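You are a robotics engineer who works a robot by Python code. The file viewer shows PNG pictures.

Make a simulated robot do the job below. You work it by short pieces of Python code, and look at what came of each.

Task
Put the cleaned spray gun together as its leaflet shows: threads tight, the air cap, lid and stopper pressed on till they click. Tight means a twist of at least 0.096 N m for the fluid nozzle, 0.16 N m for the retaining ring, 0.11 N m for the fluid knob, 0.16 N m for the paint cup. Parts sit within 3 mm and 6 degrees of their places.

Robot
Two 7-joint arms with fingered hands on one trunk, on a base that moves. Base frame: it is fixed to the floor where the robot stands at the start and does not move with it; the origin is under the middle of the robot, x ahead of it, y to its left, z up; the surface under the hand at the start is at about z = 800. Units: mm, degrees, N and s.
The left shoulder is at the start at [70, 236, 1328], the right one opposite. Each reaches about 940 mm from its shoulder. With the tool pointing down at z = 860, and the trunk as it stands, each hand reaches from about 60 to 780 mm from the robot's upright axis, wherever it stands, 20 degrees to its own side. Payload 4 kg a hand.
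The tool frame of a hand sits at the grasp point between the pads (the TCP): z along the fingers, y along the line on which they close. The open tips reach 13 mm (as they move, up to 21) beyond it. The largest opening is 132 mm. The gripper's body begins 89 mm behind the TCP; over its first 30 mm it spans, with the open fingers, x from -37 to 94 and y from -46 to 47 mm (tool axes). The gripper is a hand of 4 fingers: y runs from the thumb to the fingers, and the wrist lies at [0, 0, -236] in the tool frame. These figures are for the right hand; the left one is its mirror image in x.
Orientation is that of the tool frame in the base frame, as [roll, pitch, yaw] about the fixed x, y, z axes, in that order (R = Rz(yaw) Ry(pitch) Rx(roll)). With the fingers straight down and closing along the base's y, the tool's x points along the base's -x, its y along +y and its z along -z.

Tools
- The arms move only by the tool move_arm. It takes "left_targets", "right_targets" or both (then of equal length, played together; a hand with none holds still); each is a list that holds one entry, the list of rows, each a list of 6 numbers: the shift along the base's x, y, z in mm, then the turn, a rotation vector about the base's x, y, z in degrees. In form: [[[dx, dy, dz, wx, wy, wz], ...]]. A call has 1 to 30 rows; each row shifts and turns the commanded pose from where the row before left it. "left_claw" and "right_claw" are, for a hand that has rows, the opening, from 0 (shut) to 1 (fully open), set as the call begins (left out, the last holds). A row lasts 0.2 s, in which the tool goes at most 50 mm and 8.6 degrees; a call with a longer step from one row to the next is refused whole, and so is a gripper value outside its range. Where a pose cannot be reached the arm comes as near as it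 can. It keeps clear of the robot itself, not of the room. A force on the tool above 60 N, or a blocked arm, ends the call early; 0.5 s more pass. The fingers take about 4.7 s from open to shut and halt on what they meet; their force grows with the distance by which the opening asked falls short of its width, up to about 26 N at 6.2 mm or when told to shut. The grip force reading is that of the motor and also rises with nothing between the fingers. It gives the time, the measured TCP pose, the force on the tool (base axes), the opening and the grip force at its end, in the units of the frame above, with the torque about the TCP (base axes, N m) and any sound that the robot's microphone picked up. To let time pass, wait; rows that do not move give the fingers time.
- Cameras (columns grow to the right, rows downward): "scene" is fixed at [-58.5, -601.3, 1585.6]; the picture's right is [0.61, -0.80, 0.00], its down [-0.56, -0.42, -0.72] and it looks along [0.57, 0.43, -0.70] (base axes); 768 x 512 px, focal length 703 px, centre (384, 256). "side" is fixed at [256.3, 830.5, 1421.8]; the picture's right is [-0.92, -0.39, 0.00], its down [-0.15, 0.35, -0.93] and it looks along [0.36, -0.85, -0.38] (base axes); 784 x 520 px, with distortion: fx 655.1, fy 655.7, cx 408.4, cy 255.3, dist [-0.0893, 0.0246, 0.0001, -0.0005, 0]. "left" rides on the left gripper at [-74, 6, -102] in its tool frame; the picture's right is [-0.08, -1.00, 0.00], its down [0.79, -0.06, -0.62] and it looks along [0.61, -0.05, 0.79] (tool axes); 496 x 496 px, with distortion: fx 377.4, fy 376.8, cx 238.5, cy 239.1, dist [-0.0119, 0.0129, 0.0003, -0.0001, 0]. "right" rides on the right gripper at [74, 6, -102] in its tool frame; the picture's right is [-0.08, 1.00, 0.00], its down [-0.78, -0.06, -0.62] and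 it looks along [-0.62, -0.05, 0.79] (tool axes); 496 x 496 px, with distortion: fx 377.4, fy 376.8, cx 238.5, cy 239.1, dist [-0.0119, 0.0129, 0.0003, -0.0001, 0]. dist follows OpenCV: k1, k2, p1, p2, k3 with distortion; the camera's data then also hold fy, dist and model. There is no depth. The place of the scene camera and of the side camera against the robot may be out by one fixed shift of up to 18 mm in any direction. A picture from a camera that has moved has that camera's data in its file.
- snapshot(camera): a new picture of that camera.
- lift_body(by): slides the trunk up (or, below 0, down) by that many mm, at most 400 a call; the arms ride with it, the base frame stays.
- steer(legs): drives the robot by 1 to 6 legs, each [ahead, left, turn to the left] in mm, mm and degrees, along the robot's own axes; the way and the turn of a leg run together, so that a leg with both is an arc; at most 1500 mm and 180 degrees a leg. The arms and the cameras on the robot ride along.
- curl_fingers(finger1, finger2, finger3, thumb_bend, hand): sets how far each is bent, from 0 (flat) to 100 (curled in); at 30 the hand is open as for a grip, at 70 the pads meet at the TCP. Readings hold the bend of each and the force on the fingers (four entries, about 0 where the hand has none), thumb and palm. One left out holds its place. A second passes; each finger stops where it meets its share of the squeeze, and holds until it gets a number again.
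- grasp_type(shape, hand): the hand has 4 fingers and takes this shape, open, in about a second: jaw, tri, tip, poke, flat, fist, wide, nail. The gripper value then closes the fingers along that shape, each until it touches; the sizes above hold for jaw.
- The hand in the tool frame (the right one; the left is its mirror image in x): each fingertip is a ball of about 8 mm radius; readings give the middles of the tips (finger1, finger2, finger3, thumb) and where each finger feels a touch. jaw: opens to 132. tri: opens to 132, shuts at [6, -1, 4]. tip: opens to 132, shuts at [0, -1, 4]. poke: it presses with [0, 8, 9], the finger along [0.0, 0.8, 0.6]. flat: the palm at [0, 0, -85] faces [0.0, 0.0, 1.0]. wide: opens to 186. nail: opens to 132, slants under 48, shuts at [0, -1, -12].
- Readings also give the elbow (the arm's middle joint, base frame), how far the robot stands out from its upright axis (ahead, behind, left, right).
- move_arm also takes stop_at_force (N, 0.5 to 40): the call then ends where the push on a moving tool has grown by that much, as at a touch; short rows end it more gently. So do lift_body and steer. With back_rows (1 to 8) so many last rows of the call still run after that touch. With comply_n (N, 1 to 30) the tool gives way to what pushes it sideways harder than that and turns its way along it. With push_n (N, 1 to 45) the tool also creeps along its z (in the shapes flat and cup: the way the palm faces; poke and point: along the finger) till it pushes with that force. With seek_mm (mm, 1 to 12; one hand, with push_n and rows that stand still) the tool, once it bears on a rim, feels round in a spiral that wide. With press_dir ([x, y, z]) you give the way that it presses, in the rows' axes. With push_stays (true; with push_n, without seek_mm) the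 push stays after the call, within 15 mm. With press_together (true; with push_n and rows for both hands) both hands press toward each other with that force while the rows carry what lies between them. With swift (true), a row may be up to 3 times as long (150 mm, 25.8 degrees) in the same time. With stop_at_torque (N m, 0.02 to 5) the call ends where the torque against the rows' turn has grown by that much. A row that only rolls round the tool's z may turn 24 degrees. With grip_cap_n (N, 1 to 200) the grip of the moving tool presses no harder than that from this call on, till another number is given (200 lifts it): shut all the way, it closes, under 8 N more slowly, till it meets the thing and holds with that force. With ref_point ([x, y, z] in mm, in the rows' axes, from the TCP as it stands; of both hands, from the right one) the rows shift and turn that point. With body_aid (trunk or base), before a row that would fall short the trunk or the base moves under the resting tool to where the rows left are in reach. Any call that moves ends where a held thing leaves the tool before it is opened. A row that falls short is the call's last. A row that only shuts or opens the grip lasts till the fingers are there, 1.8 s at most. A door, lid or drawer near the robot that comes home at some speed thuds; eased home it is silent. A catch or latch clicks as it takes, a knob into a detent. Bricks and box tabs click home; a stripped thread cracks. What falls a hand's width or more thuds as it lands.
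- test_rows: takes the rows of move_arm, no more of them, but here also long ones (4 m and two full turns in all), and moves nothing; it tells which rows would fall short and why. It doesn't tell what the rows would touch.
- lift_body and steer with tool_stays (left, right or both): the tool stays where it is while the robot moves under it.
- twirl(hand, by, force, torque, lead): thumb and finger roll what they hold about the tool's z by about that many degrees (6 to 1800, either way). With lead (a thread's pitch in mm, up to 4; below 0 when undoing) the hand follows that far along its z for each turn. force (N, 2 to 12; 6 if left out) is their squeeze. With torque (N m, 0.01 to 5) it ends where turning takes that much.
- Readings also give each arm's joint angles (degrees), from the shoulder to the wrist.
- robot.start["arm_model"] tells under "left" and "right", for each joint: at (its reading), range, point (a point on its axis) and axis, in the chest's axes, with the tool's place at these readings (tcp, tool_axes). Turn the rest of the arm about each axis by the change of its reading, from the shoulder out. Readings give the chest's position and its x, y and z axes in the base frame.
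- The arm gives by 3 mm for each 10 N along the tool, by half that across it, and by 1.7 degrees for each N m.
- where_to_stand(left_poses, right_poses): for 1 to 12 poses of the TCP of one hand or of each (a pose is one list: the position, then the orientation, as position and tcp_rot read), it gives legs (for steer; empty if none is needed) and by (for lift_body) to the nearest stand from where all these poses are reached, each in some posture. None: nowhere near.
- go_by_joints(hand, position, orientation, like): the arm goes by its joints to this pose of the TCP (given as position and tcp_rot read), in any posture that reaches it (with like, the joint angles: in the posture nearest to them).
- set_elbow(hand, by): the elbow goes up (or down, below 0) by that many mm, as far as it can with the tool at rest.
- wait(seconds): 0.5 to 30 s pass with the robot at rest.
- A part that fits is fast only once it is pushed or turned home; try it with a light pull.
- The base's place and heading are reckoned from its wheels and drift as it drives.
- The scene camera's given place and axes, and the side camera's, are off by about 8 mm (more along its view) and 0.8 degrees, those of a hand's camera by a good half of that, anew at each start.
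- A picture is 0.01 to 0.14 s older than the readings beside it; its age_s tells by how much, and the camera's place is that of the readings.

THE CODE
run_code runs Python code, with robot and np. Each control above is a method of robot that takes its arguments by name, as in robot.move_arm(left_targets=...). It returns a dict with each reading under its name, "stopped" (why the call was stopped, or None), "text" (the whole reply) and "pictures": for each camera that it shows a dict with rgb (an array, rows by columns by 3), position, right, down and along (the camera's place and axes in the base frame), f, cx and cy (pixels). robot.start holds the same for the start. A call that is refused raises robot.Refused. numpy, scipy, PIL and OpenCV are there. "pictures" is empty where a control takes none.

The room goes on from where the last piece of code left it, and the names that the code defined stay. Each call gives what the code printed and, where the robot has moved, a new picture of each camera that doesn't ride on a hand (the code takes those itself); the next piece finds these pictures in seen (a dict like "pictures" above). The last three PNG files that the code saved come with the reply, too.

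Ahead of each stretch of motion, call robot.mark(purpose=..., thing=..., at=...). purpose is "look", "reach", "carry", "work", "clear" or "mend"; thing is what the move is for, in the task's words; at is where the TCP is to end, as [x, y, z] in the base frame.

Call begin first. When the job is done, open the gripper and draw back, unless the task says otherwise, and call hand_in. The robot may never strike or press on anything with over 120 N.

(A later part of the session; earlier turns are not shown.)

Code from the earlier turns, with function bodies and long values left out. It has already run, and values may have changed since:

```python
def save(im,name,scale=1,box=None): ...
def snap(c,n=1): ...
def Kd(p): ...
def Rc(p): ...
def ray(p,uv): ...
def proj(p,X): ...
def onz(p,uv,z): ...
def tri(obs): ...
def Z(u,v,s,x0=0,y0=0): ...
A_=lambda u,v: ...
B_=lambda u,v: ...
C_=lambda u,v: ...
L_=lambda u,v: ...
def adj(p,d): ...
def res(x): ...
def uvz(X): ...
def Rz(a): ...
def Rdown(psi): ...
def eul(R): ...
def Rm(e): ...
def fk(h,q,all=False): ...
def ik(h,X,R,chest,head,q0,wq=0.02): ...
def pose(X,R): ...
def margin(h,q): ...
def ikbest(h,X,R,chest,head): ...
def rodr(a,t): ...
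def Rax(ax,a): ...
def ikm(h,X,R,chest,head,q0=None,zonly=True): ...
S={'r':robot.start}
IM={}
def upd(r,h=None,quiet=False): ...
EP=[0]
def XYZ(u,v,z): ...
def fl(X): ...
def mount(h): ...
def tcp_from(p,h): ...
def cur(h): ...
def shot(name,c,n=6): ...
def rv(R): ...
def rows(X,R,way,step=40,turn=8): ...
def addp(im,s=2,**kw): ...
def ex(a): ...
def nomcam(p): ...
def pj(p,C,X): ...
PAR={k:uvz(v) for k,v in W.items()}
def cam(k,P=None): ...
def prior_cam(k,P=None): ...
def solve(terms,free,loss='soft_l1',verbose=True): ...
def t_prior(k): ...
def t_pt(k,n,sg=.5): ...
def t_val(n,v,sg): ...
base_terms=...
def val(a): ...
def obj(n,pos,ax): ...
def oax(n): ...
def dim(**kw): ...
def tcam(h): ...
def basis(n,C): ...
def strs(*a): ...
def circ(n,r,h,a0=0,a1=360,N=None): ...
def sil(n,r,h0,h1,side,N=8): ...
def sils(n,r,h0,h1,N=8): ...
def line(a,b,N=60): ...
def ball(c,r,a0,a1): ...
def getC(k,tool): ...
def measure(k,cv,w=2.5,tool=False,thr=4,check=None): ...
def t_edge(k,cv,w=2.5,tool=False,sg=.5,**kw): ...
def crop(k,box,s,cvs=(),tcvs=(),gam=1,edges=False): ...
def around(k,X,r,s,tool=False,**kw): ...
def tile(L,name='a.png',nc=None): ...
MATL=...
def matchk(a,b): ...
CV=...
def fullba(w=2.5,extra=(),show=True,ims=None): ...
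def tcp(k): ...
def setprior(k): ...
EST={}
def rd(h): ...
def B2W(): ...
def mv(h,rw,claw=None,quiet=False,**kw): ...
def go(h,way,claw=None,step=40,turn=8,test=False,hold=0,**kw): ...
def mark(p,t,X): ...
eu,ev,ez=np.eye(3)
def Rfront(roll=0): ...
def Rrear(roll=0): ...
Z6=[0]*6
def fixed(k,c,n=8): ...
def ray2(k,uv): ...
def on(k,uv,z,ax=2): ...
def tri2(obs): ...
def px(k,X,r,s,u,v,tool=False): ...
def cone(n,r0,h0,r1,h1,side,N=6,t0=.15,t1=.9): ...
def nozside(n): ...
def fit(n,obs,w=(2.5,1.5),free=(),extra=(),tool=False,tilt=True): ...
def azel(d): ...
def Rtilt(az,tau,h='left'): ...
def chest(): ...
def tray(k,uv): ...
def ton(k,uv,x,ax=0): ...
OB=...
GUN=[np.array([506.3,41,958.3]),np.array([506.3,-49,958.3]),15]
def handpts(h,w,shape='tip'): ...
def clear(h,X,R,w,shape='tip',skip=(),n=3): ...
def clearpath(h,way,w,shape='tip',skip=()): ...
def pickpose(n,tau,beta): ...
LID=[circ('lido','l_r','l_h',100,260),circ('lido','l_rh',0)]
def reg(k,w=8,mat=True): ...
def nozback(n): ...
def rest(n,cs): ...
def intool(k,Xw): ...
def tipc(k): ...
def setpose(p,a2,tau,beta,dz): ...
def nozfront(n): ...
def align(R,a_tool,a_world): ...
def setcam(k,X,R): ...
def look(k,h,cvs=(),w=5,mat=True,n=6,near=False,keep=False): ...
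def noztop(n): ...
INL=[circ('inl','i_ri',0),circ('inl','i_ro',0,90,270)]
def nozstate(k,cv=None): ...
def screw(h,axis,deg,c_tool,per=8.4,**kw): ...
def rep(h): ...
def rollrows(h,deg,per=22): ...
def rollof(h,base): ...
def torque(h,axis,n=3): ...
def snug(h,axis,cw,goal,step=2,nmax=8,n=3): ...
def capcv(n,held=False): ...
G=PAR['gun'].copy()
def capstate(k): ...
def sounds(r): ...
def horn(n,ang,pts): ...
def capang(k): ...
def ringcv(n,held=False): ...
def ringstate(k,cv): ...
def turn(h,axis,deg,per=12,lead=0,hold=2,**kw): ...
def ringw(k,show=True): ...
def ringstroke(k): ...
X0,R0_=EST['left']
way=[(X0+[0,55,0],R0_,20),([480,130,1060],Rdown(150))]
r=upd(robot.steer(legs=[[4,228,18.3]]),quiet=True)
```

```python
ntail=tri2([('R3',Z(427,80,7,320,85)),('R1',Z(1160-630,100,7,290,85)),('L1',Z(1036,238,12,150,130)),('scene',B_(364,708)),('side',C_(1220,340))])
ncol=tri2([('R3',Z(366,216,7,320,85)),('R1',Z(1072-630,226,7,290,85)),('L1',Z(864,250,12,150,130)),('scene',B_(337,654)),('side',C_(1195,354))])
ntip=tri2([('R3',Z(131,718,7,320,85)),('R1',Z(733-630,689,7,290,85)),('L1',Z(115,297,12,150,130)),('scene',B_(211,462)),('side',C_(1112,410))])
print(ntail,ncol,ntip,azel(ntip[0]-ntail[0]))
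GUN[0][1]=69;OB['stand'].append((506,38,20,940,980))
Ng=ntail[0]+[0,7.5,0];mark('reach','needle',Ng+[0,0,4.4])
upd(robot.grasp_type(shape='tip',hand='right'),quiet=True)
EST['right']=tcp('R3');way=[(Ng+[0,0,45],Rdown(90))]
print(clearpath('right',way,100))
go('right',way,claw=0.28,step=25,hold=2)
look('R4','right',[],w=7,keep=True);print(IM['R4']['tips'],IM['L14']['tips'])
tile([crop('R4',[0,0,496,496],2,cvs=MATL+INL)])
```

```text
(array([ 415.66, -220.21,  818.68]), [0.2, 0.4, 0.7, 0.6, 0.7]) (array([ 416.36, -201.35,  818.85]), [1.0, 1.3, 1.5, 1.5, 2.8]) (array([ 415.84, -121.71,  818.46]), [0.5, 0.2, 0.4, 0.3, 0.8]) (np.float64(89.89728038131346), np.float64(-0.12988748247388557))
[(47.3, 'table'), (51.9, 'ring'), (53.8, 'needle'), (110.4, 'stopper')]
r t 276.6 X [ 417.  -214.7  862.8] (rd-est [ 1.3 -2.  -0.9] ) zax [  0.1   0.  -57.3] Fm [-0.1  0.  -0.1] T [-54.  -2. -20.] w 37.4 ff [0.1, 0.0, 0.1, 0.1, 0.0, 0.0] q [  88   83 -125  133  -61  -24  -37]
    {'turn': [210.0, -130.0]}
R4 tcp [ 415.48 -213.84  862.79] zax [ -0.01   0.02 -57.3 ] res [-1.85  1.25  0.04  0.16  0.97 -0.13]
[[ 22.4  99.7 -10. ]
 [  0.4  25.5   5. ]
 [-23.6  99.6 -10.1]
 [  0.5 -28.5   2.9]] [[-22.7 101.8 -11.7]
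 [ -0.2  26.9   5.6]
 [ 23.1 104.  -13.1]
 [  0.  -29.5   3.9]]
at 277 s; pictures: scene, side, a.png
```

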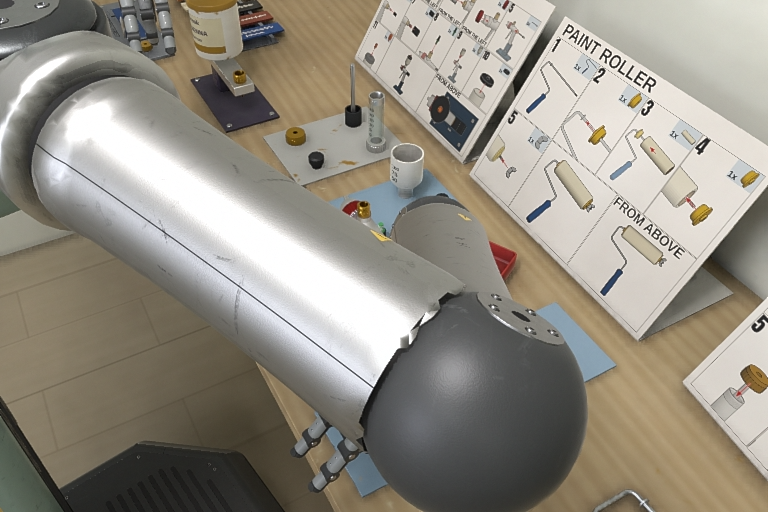

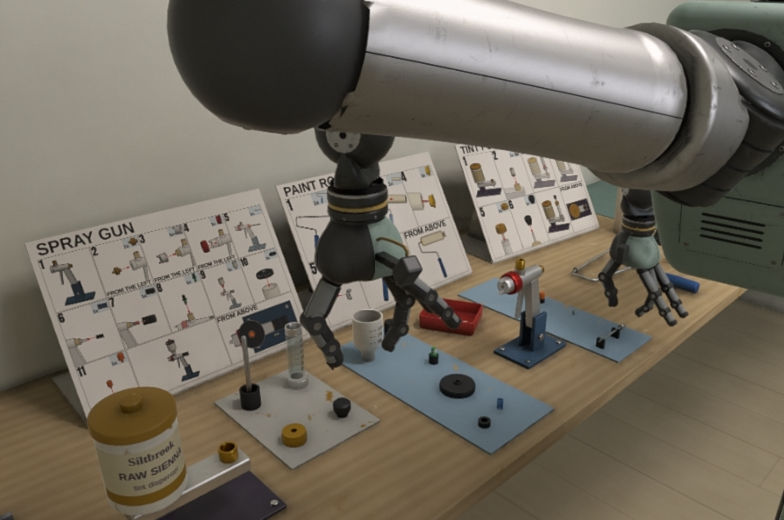

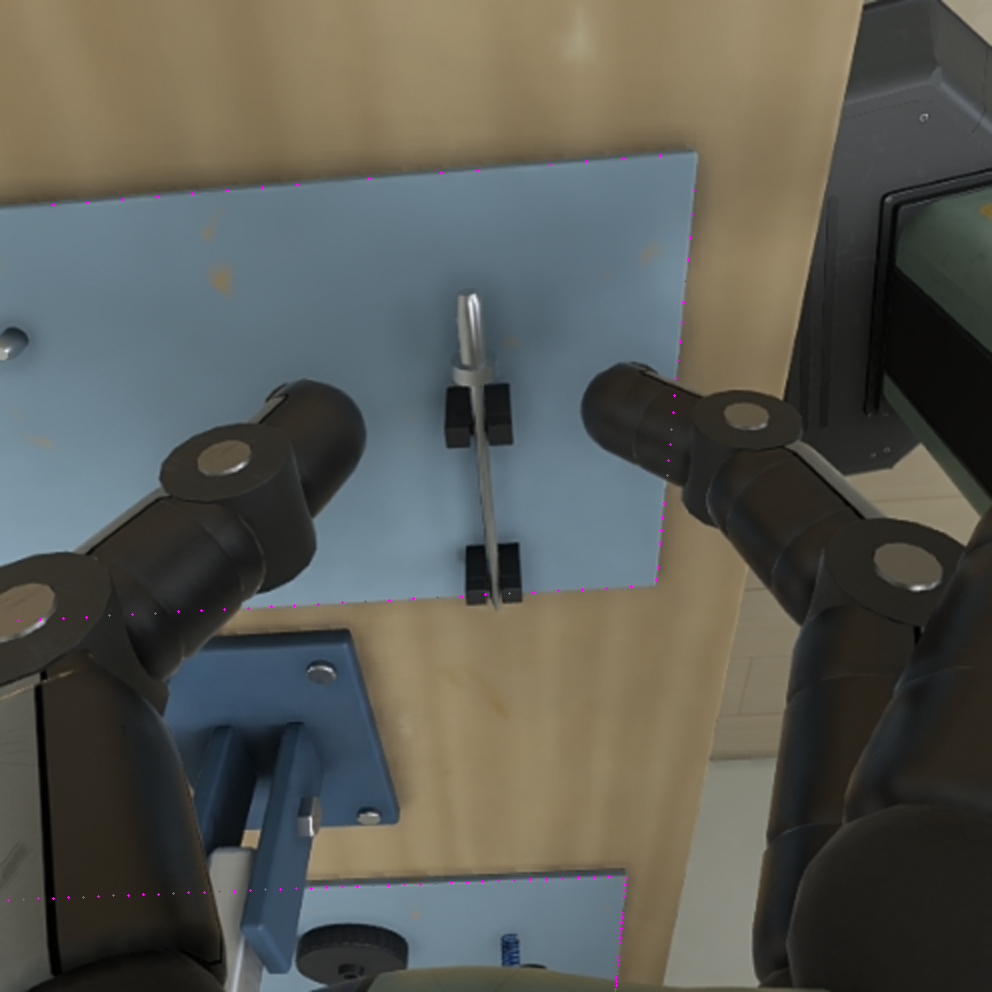

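```python
addp('R4',mat2b=(696,152),mat2a=(657,585),mat1b=(627,872),bolt2=(321,673),bolt1=(369,818))
HUB=[((210,397),(746,416)),((50,541),(908,567)),((736,434),(224,457)),((946,580),(14,612))]
def t_hub():
    r=[]
    for a,b in HUB:
        X=ton('L14',Z(*a,2),-10)*[-1,1,1];r+=list((pj(IM['R4'],tcam('right'),X)[0]-Z(*b,2))/[2.5,1.0])
    return np.array(r)
print(t_hub());base_terms.append((t_hub,['he_right'],0))
fullba(1.5,show=False);print(t_hub(),PAR['he_left'],PAR['he_right'],PAR['ep2'],PAR['mat1a'],PAR['gun'],PAR['gun_t'],[t_prior(k)[0]() for k in('R0','R1','R2','R3','R4','L55')])
obj('ndl',[415.8,-199.5,818.7],[0,1,0]);dim(d_r=1.5,d_rt=2.8,d_rc=4.8,d_L=78,d_hc=-4,d_ht=-20.5)
def ndlcv(n,tail=True): return sils(n,'d_r',22,62,12)+(sils(n,'d_rt',-7,-18,6) if tail else [])
def t_on(k,n,h,uv,tool=False,sg=.5): return (lambda:(pj(IM[k],getC(k,tool),PAR[n]+oax(n)*val(h))[0]-uv)/sg,[n,n+'_t']+strs(h),2)
tile([crop('R4',[205,135,275,315],6,cvs=ndlcv('ndl')+[circ('ndl','d_rc',0,-90,90),circ('ndl','d_rc','d_hc',-90,90),circ('ndl','d_rt','d_ht')],gam=.8),crop('R4',[205,135,275,315],6,gam=.8)])
```

```text
[-0.33  1.01 -0.82 -0.11 -0.44 -0.62  0.22 -2.12]
it 3 rms 0.26 4287
[ 0.06  1.09 -0.15  0.34 -0.42 -0.21  0.11 -1.16] [ 3.79  1.36 -4.33  0.36  0.09 -0.04] [-0.57  0.1  -2.36 -0.2  -0.4  -0.08] [-1.22  1.95  0.19] [365.51 248.59 803.38] [505.96  40.32 959.64] [ 0.22 -0.06] [array([-0.5 , -0.08,  0.1 , -0.3 ,  0.61,  0.11]), array([-0.25,  0.14, -0.09,  0.6 ,  0.42,  0.4 ]), array([-0.1 ,  0.01, -0.04,  0.24, -0.24,  0.47]), array([ 0.94, -0.29,  0.77, -0.35, -0.87, -0.04]), array([-0.87,  0.58,  0.1 ,  0.62,  0.52,  0.02]), array([-0.1 , -0.26,  0.04, -0.29,  0.26, -0.09])]
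at 277 s; pictures: a.png
```

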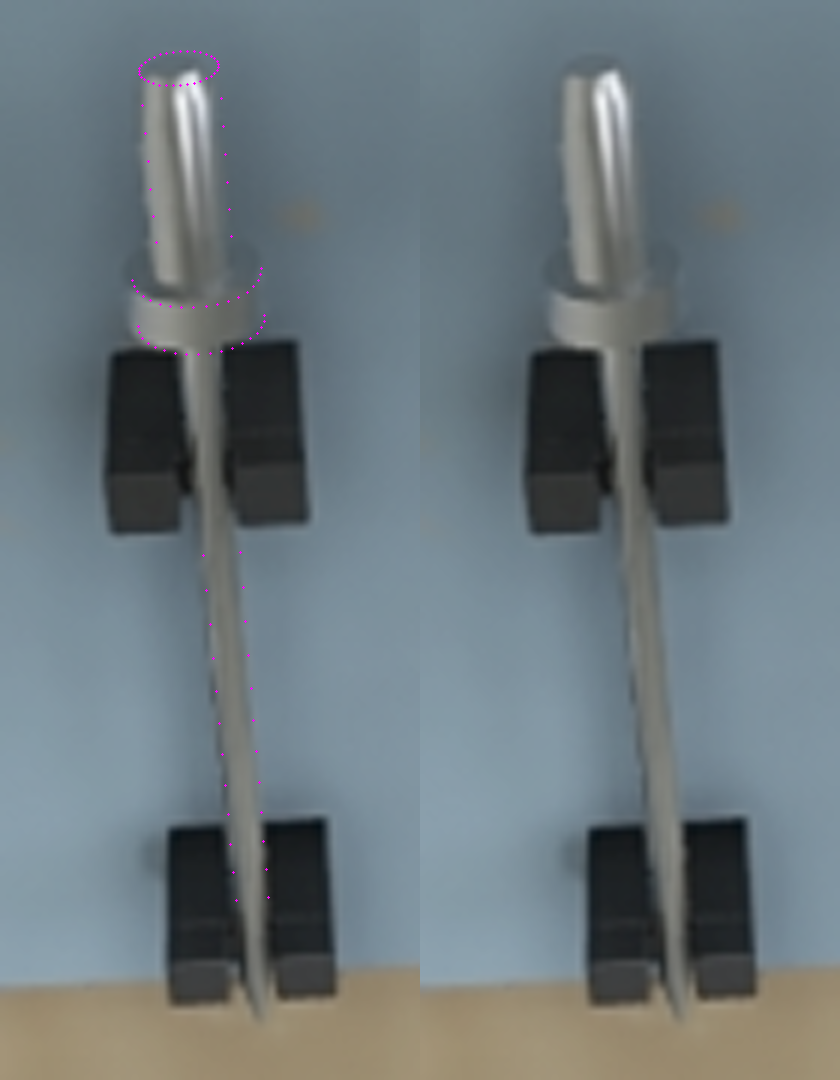

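```python
dim(d_rt=2.5)
NP=[('R4','d_ht',Z(173,68,6,205,135)),('R4','d_L',Z(261,1024,6,205,135)),('R4','d_hc',Z(191,277,6,205,135)),('R3','d_ht',Z(427,80,7,320,85)),('R1','d_ht',Z(1160-630,100,7,290,85)),('L1','d_ht',Z(1036,238,12,150,130)),('R3','d_L',Z(131,720,7,320,85)),('R1','d_L',Z(731-630,691,7,290,85)),('L1','d_L',Z(112,297,12,150,130)),('scene','d_ht',B_(364,708)),('side','d_ht',C_(1220,340))]
fit('ndl',[('R4',ndlcv('ndl'))],w=(1.5,),free=['d_L','d_ht','d_r','d_rt'],extra=[t_on(k,'ndl',h,uv) for k,h,uv in NP])
EST['right']=tcp('R4');R=Rdown(azel(oax('ndl'))[0]);gp=PAR['ndl']-12*oax('ndl');X=gp-R@[0,-1,4.2]
go('right',[(X+[0,0,14],R,12),(X,R,5)],claw=0.115,hold=3)
NB=ndlcv('ndl')+[circ('ndl','d_rc',0,-60,60)]
look('R5','right',NB,near=True);print(X,intool('R5',gp),IM['R5']['tips'])
tile([crop('R5',[170,150,320,400],4,cvs=NB+[circ('ndl','d_rt','d_ht')],tcvs=tipc('R5'),gam=.8)])
```

```text
ndl [ 416.08 -199.75  819.5 ] +- [0.07 0.34 0.4 ] ax [-0.2  57.3   0.04] [0.1  0.42] {'d_L': 78.18, 'd_ht': -20.62, 'd_r': 1.41, 'd_rt': 2.42} rms 0.84 57
r t 278.5 X [ 415.  -211.4  823.9] (rd-est [-0.1  0.4  0.2] ) zax [ -0.1  -0.1 -57.3] Fm [ 0.1 -0.2 -0.2] T [  3. -31. -20.] w 15.0 ff [0.0, 0.0, 0.0, 0.0, 0.1, 0.0] q [  78   79 -122  128  -54  -27  -40]
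    {'turn': [210.0, -130.0]}
R5 tcp [ 415.13 -210.78  823.06] zax [  0.02   0.02 -57.3 ] res [-0.11  0.73 -1.34  0.39 -0.54 -0.36]
[ 415.13 -211.75  823.69] [ 0.97 -0.98  3.57] [[ 22.4 102.3 -11.9]
 [  0.5  14.7   4.8]
 [-23.2 102.4 -12.4]
 [  0.  -17.2   1.8]]
at 279 s; pictures: scene, side, a.png
```

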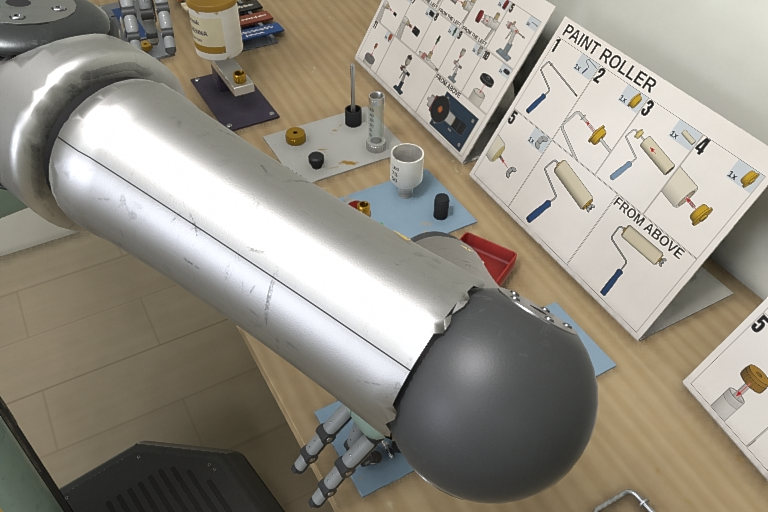

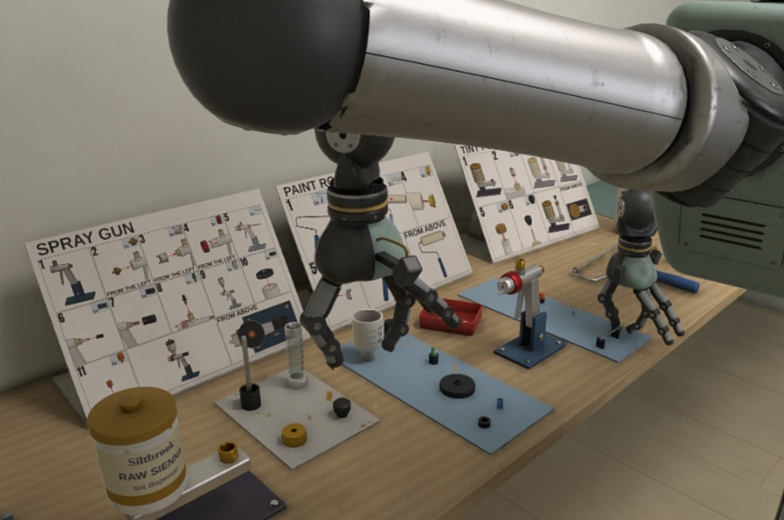

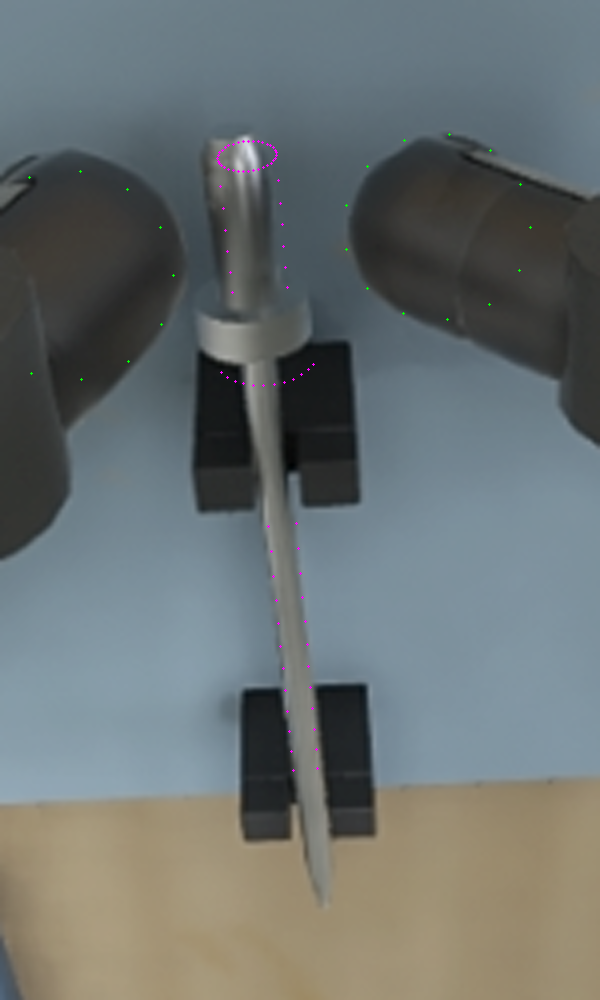

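```python
CV['R5']=[];setprior('R5');reg('R5',5)
tile([crop('R5',[0,0,496,496],2,cvs=MATL+NB+[circ('ndl','d_rt','d_ht')],gam=.8)])
```

```text
R5 tcp [ 415.49 -211.44  823.72] zax [ -0.03  -0.04 -57.3 ] res [ 0.58 -0.06 -0.29 -0.07 -0.14 -0.09]
at 279 s; pictures: a.png
```

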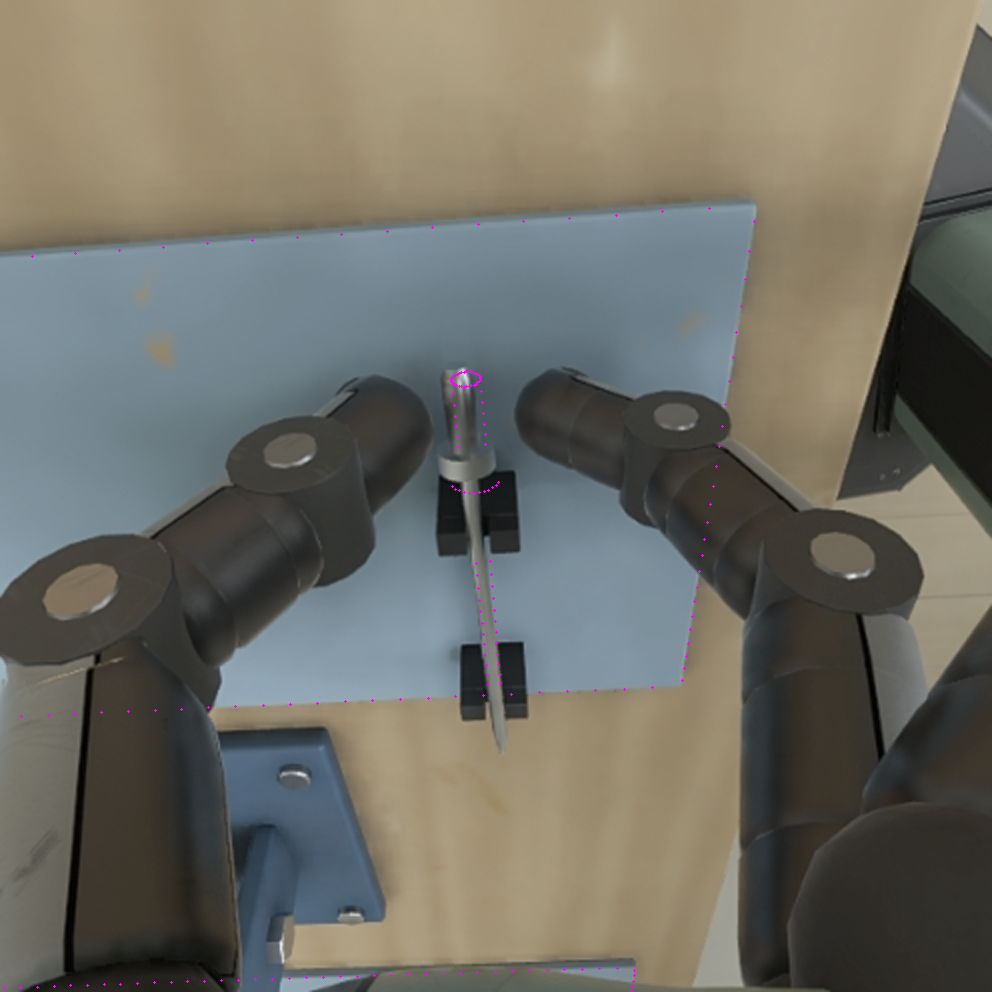

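```python
look('R6','right',[],near=True);fixed('S4','side')
nb=NB+[circ('ndl','d_rt','d_ht'),circ('ndl',.2,'d_L',N=4)]
tile([crop('R6',[170,150,320,400],3,cvs=nb,gam=.8),around('S4',PAR['ndl']+[0,30,0],30,12,cvs=nb[-2:],gam=.8),around('S3',PAR['ndl']+[0,30,0],30,12,gam=.8)])
```

```text
R6 tcp [ 415.49 -211.44  823.72] zax [ -0.03  -0.04 -57.3 ] res [ 0.57 -0.06 -0.28 -0.09 -0.15 -0.12]
at 279 s; pictures: none, as the robot has not moved
```

View /workdir/runs/start0/a.png

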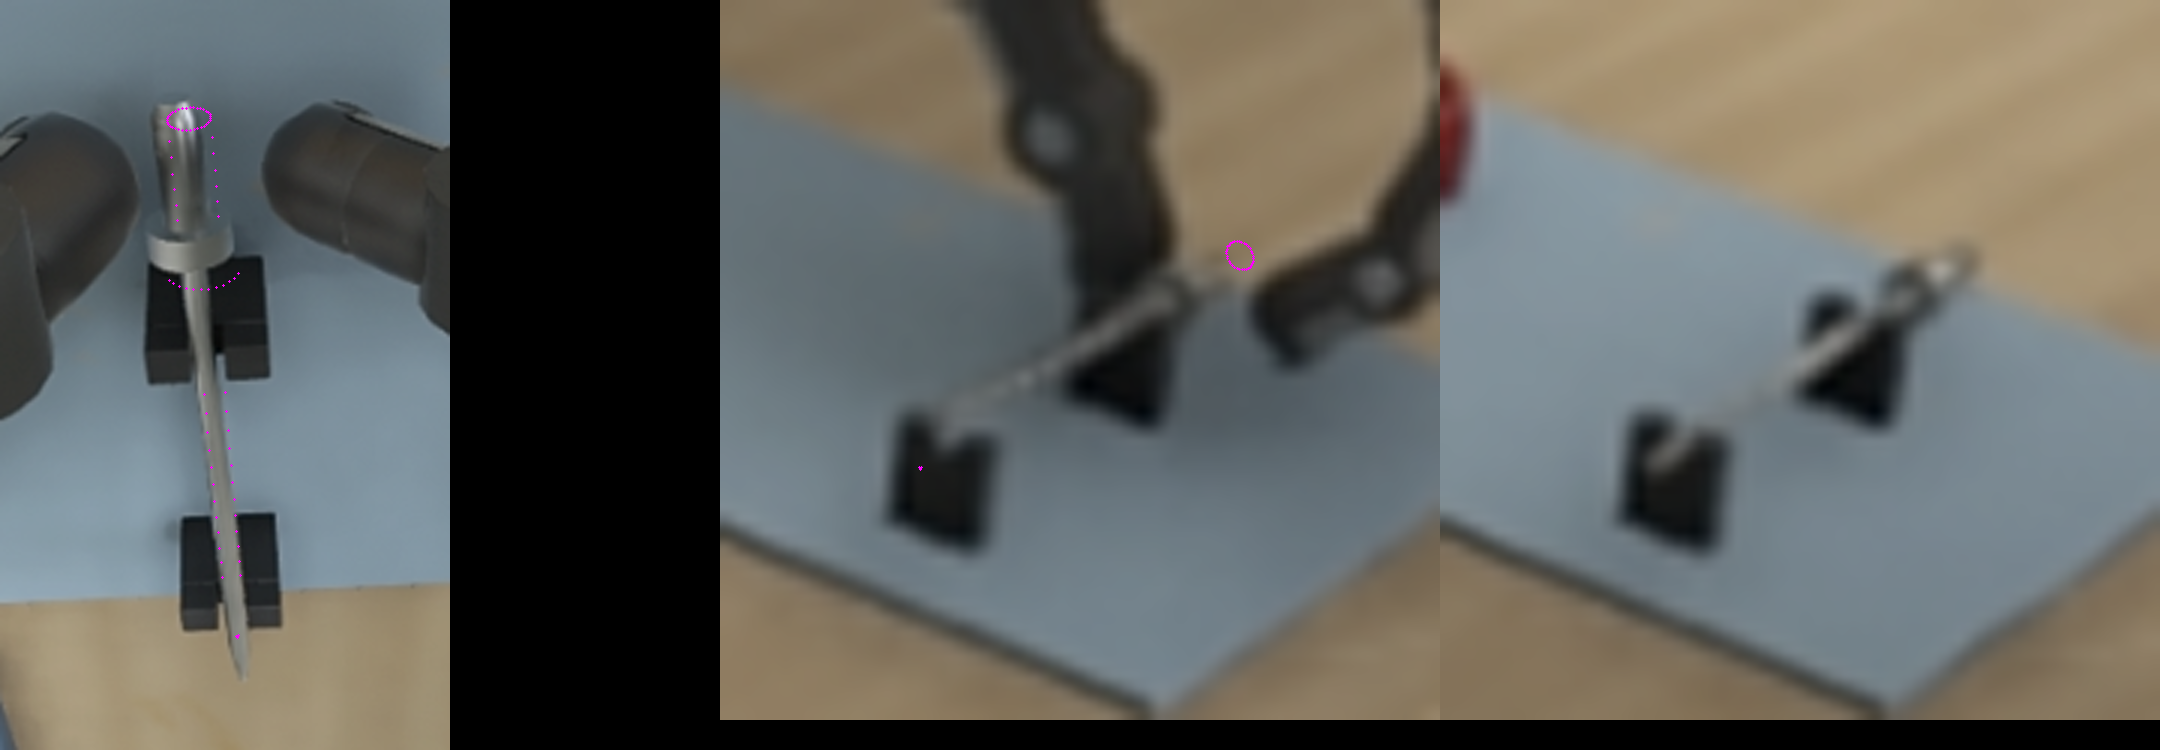

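```python
S['r']=robot.wait(seconds=1);rep('right');print(S['r']['right_fingertips'])
look('R7','right',[],near=True);fixed('S5','side')
tile([crop('R7',[170,150,320,400],3,cvs=nb,gam=.8),around('S5',PAR['ndl']+[0,30,0],25,10,cvs=nb[-2:],gam=.8)],'n1.png')
```

```text
r t 279.5 X [ 415.2 -211.3  824. ] (rd-est [-0.3  0.1  0.3] ) zax [ -0.1  -0.1 -57.3] Fm [-0.1  0.1 -0.2] T [ -1. -22.   0.] w 15.3 ff [0.0, 0.0, 0.0, 0.0, 0.1, 0.1] q [  79   79 -122  128  -54  -27  -40]
[[22.4, 102.3, -11.9], [0.5, 14.7, 4.8], [-23.2, 102.4, -12.4], [0.0, -17.2, 1.8]]
R7 tcp [ 415.67 -211.36  823.83] zax [ -0.03  -0.03 -57.3 ] res [ 0.61 -0.04 -0.27 -0.06 -0.13 -0.14]
at 280 s; pictures: scene, side, n1.png
```

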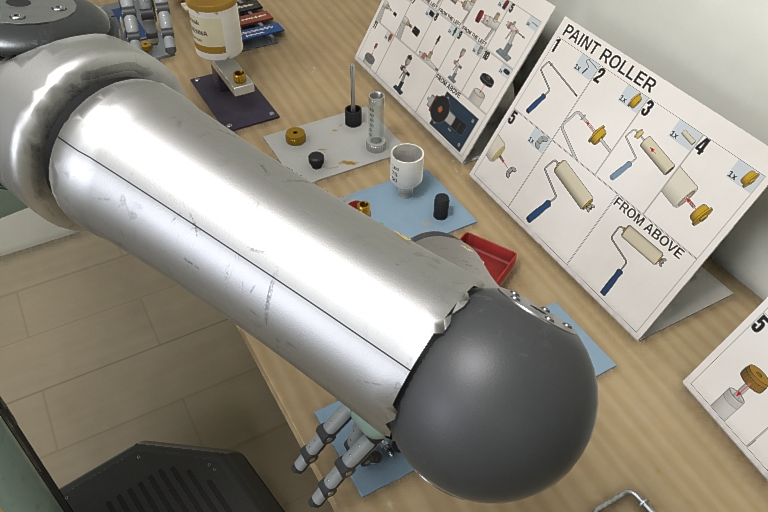

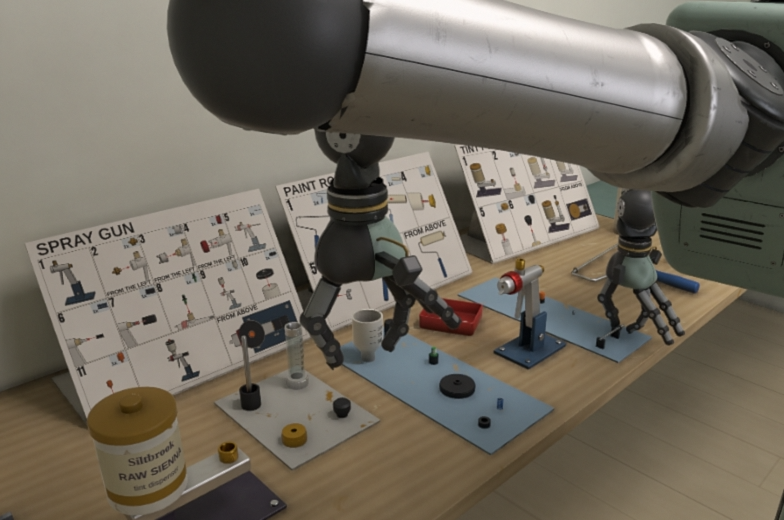

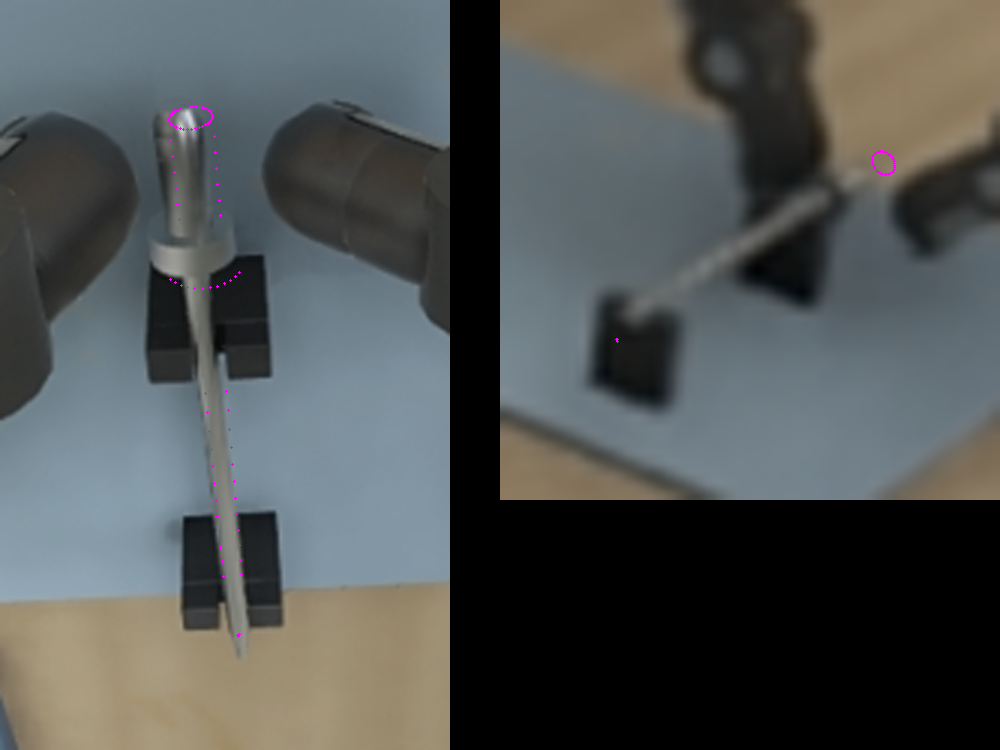

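```python
S['r']=robot.wait(seconds=2);rep('right');print(S['r']['right_fingertips'])
look('R8','right',[],near=True);fixed('S6','side')
tile([crop('R8',[170,150,320,400],4,cvs=nb,gam=.8),around('S6',PAR['ndl']+[0,30,0],25,10,cvs=nb[-2:],gam=.8)],'n2.png')
```

```text
r t 281.5 X [ 415.2 -211.3  824. ] (rd-est [-0.5  0.   0.2] ) zax [ -0.1  -0.1 -57.3] Fm [-0.   0.1 -0.1] T [  8. -18.  10.] w 15.3 ff [0.0, 0.0, 0.0, 0.0, 0.1, 0.0] q [  79   79 -122  128  -54  -27  -40]
[[22.4, 102.3, -11.9], [0.5, 14.7, 4.8], [-23.2, 102.4, -12.4], [0.0, -17.2, 1.8]]
R8 tcp [ 415.64 -211.37  823.82] zax [ -0.03  -0.03 -57.3 ] res [ 0.6  -0.06 -0.29 -0.04 -0.15  0.  ]
at 282 s; pictures: scene, side, n2.png
```

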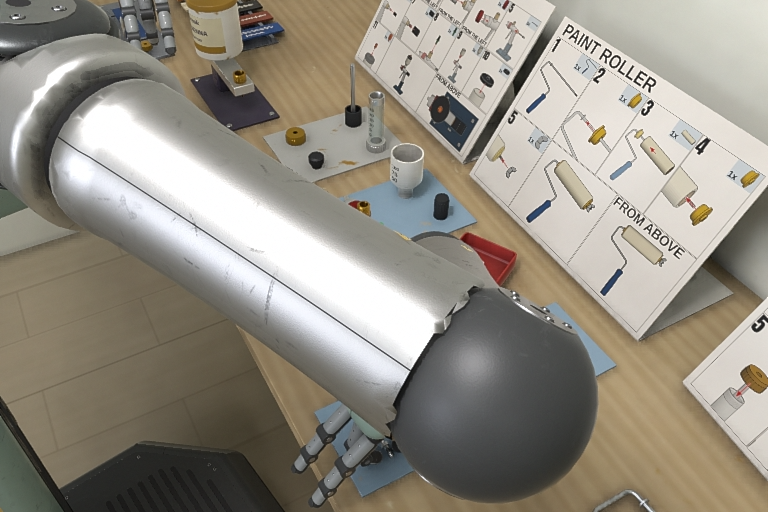

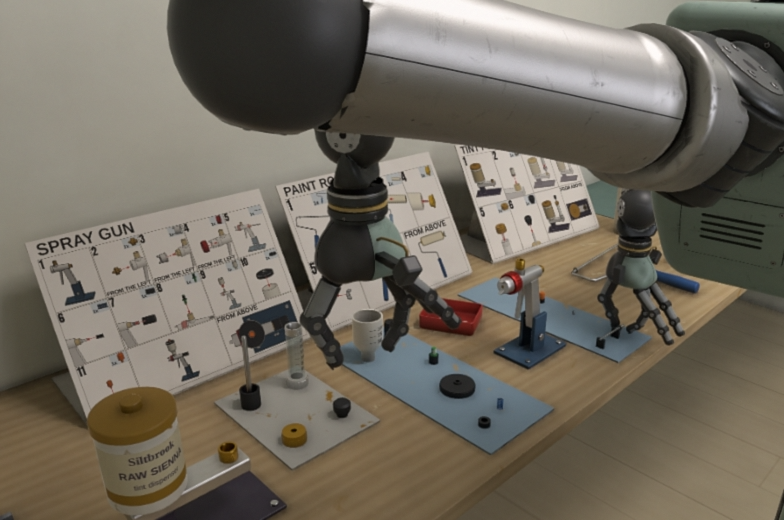

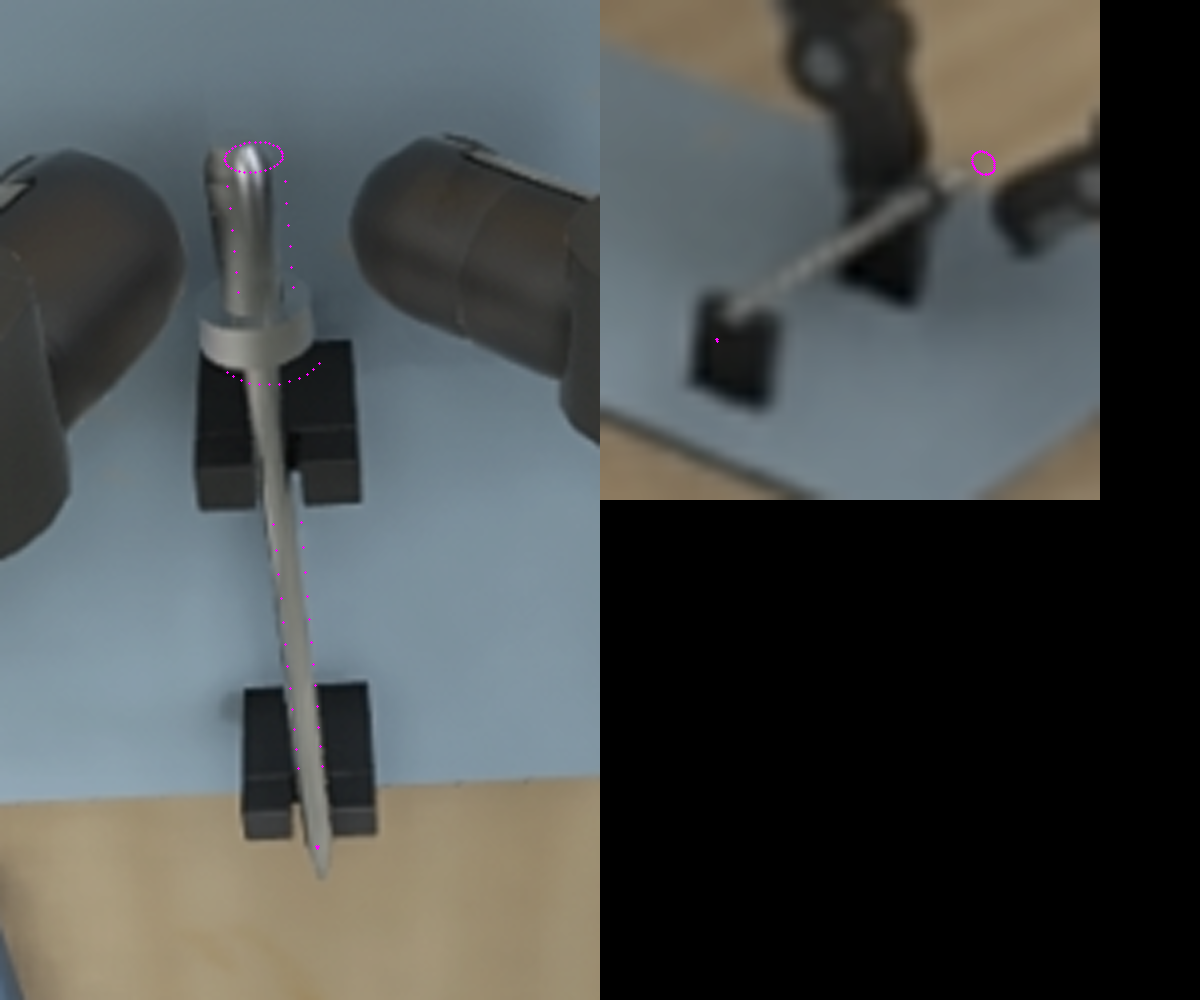

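```python
def slot(): a=oax('ndl');t=(-186-PAR['ndl'][1])/a[1];return np.array([PAR['ndl'][2]+a[2]*t-819.4])/.15
fit('ndl',[('R8',sils('ndl','d_r',22,62,12))],w=(2,1.5),extra=[t_on('R8','ndl',h,Z(*uv,4,170,150),sg=.25) for h,uv in(('d_ht',(238,150)),('d_L',(323,879)),('d_hc',(256,303)))]+[(slot,['ndl','ndl_t'],0)])
gp=PAR['ndl']-12*oax('ndl');print(azel(oax('ndl')),intool('R8',gp))
R=Rdown(azel(oax('ndl'))[0]);X=gp-R@[0,-1,3.5]
go('right',[(X,R)],hold=2)
look('R9','right',[],near=True);c=intool('R9',gp);print(c)
tile([crop('R9',[170,150,320,400],4,cvs=nb,gam=.8,tcvs=tipc('R9'))],'n3.png')
```

```text
ndl [ 417.09 -199.17  818.5 ] +- [0.05 0.14 0.16] ax [-1.37 57.15  3.88] [0.07 0.14] {} rms 2.05 36
(np.float64(91.37103611422606), np.float64(3.880965257435358)) [-0.22 -1.73  6.13]
r t 282.2 X [ 416.5 -211.2  820.5] (rd-est [ 0.1  0.  -0.7] ) zax [ -0.2  -0.1 -57.3] Fm [-0. -0.  0.] T [-20.  46.  10.] w 15.3 ff [0.0, 0.1, 0.0, 0.1, 0.1, 0.0] q [  78   78 -122  127  -54  -27  -41]
    {'turn': [210.0, -130.0]}
R9 tcp [ 416.68 -210.81  820.87] zax [ -0.19   0.03 -57.3 ] res [ 0.16  0.37  0.47  0.4  -0.3   0.14]
[ 0.34 -0.7   3.18]
at 282 s; pictures: scene, side, n3.png
```

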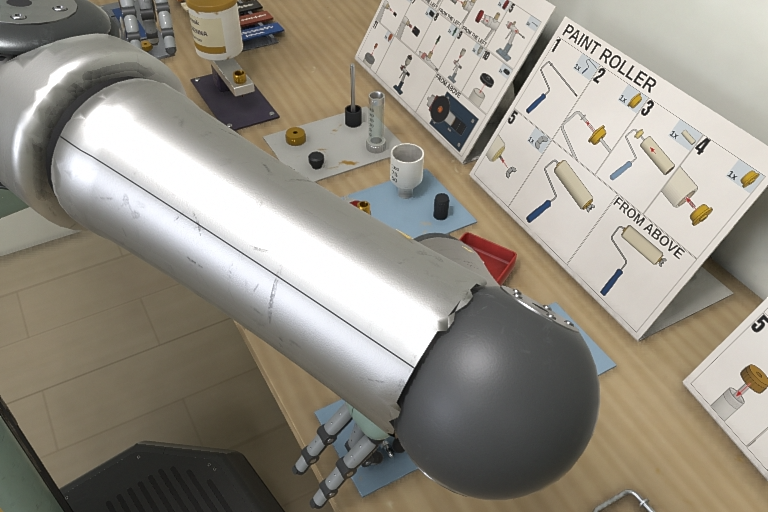

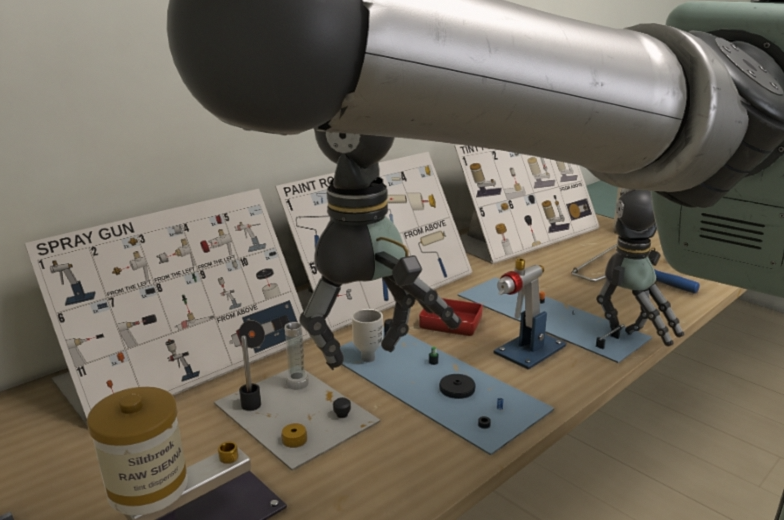

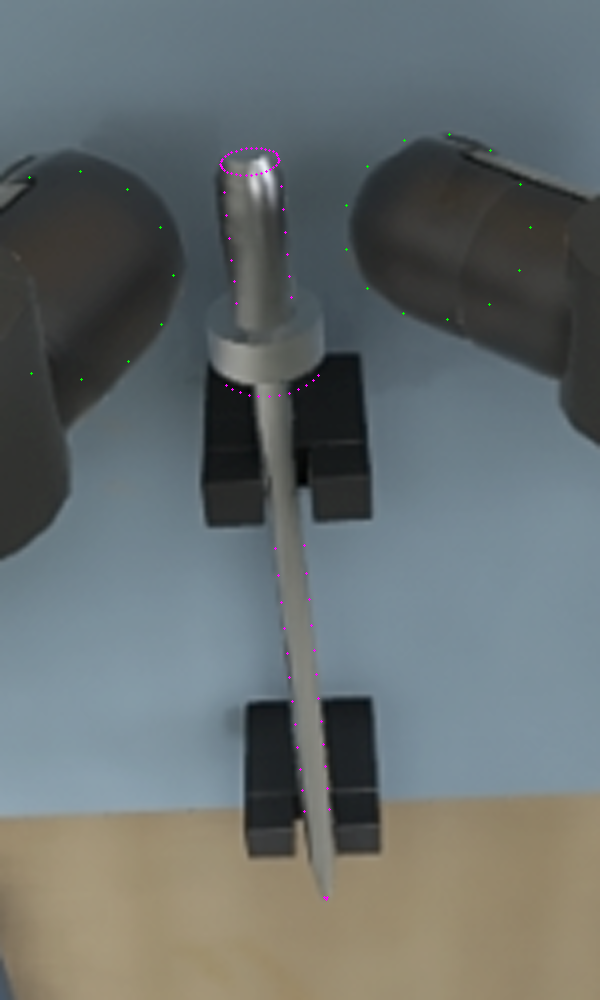

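```python
mv('right',[Z6]*10,claw=0,grip_cap_n=5);print(S['r']['right_fingertips'],S['r']['right_finger_force'])
look('R10','right',[],near=True)
tile([crop('R10',[170,150,320,400],4,cvs=nb,gam=.8,tcvs=tipc('R10'))],'n4.png')
```

```text
r t 285.2 X [ 416.5 -211.2  820.5] (rd-est [-0.2 -0.4 -0.3] ) zax [ -0.2  -0.1 -57.3] Fm [ 0.  -0.1  0.1] T [  7. -41.  20.] w 3.2 ff [0.1, 4.2, 0.0, 0.0, 4.0, 0.0] q [  78   78 -122  127  -54  -27  -41]
    {'right_touch': [None, [0.1, 1.9, 3.2], None, [-0.5, -3.3, 3.3]], 'turn': [210.0, -130.0]}
[[22.8, 81.9, 1.2], [-0.5, 7.7, 5.3], [-22.9, 83.0, 2.5], [0.5, -10.8, 3.0]] 4.5
R10 tcp [ 416.52 -210.88  820.95] zax [ -0.18   0.03 -57.3 ] res [ 0.07  0.37  0.5   0.47 -0.28  0.34]
at 285 s; pictures: scene, side, n4.png
```

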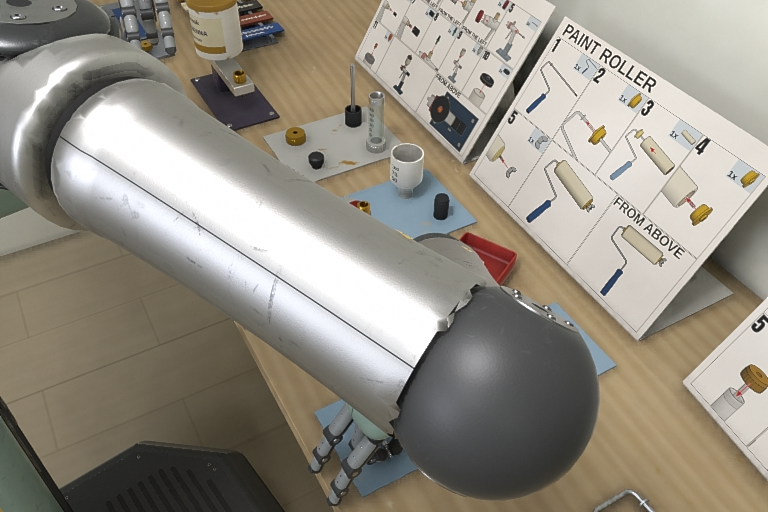

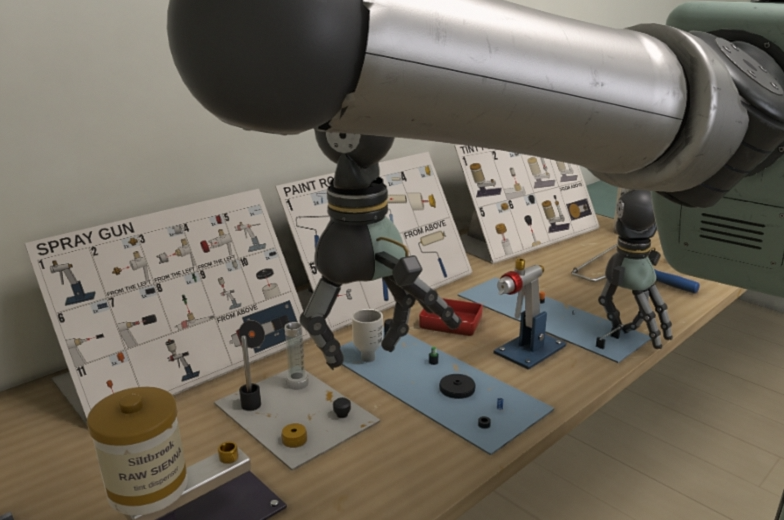

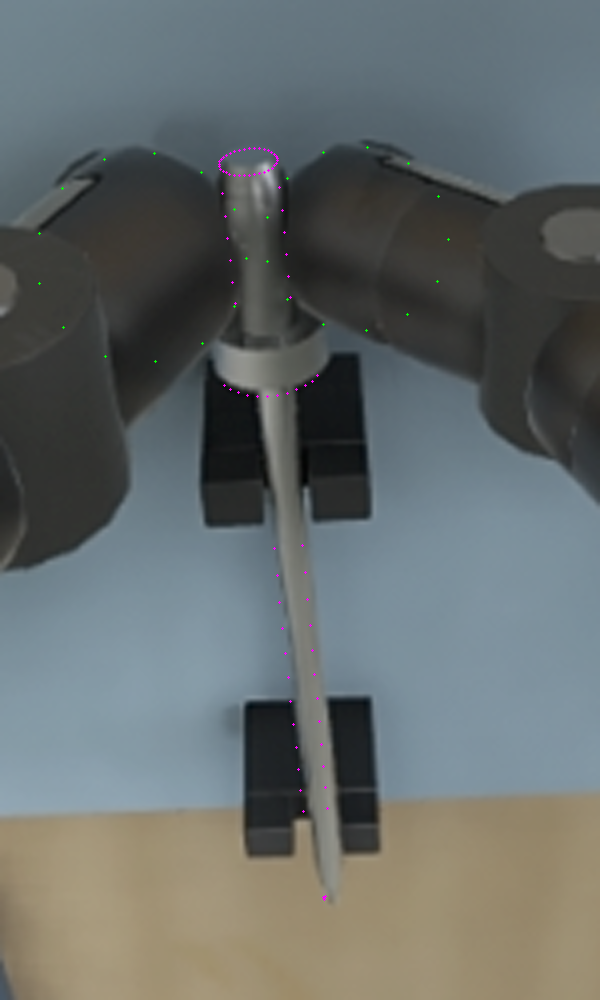

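```python
G=PAR['gun'].copy();obj('rr',PAR['rear'],[0,-1,0]);dim(b_ro=6.5,b_ri=3.4,b_rt=7.3)
RR=[circ('rr','b_ri',0,0,360,18),circ('rr','b_ro',0,90,270)]
fit('rr',[('R3',RR),('R1',RR),('scene',RR[:1])],w=(2,1.5),free=['b_ro','b_ri'],tilt=False,extra=[(lambda:(PAR['rr'][2:]-G[2])/.2,['rr'],0)])
mark('carry','needle',PAR['rr']+[0,-12,3])
mv('right',[[0,0,4,0,0,0]]*4+[Z6])
look('R11','right',[],near=True)
obj('hd',intool('R10',PAR['ndl']),tcp('R10')[1].T@oax('ndl'))
hb=ndlcv('hd')+[circ('hd','d_rt','d_ht'),circ('hd',.2,'d_L',N=4)]
tile([crop('R11',[170,150,320,400],4,tcvs=hb,gam=.8),around('R3',PAR['rr'],20,12,cvs=RR)],'n5.png')
```

```text
rr [506.3  -47.27 959.68] +- [0.1  0.24 0.19] ax [  0.  -57.3   0. ] None {'b_ro': 7.29, 'b_ri': 3.69} rms 0.61 82
r t 286.3 X [ 416.7 -210.3  837. ] (rd-est [0.2 0.6 0. ] ) zax [ -0.1  -0.1 -57.3] F [ 0.3 -0.5  0. ] T [ -1. -22.   0.] w 3.2 ff [0.0, 4.2, 0.0, 0.1, 4.2, 0.1] q [  80   80 -121  129  -57  -26  -39]
    {'right_touch': [None, [-0.3, 2.5, 2.6], None, [-0.5, -3.3, 3.2]], 'turn': [210.0, -130.0]}
R11 tcp [ 417.26 -210.36  836.33] zax [ -0.2   -0.05 -57.3 ] res [ 0.61  0.06 -0.86 -0.34 -0.33 -0.39]
at 286 s; pictures: scene, side, n5.png
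```

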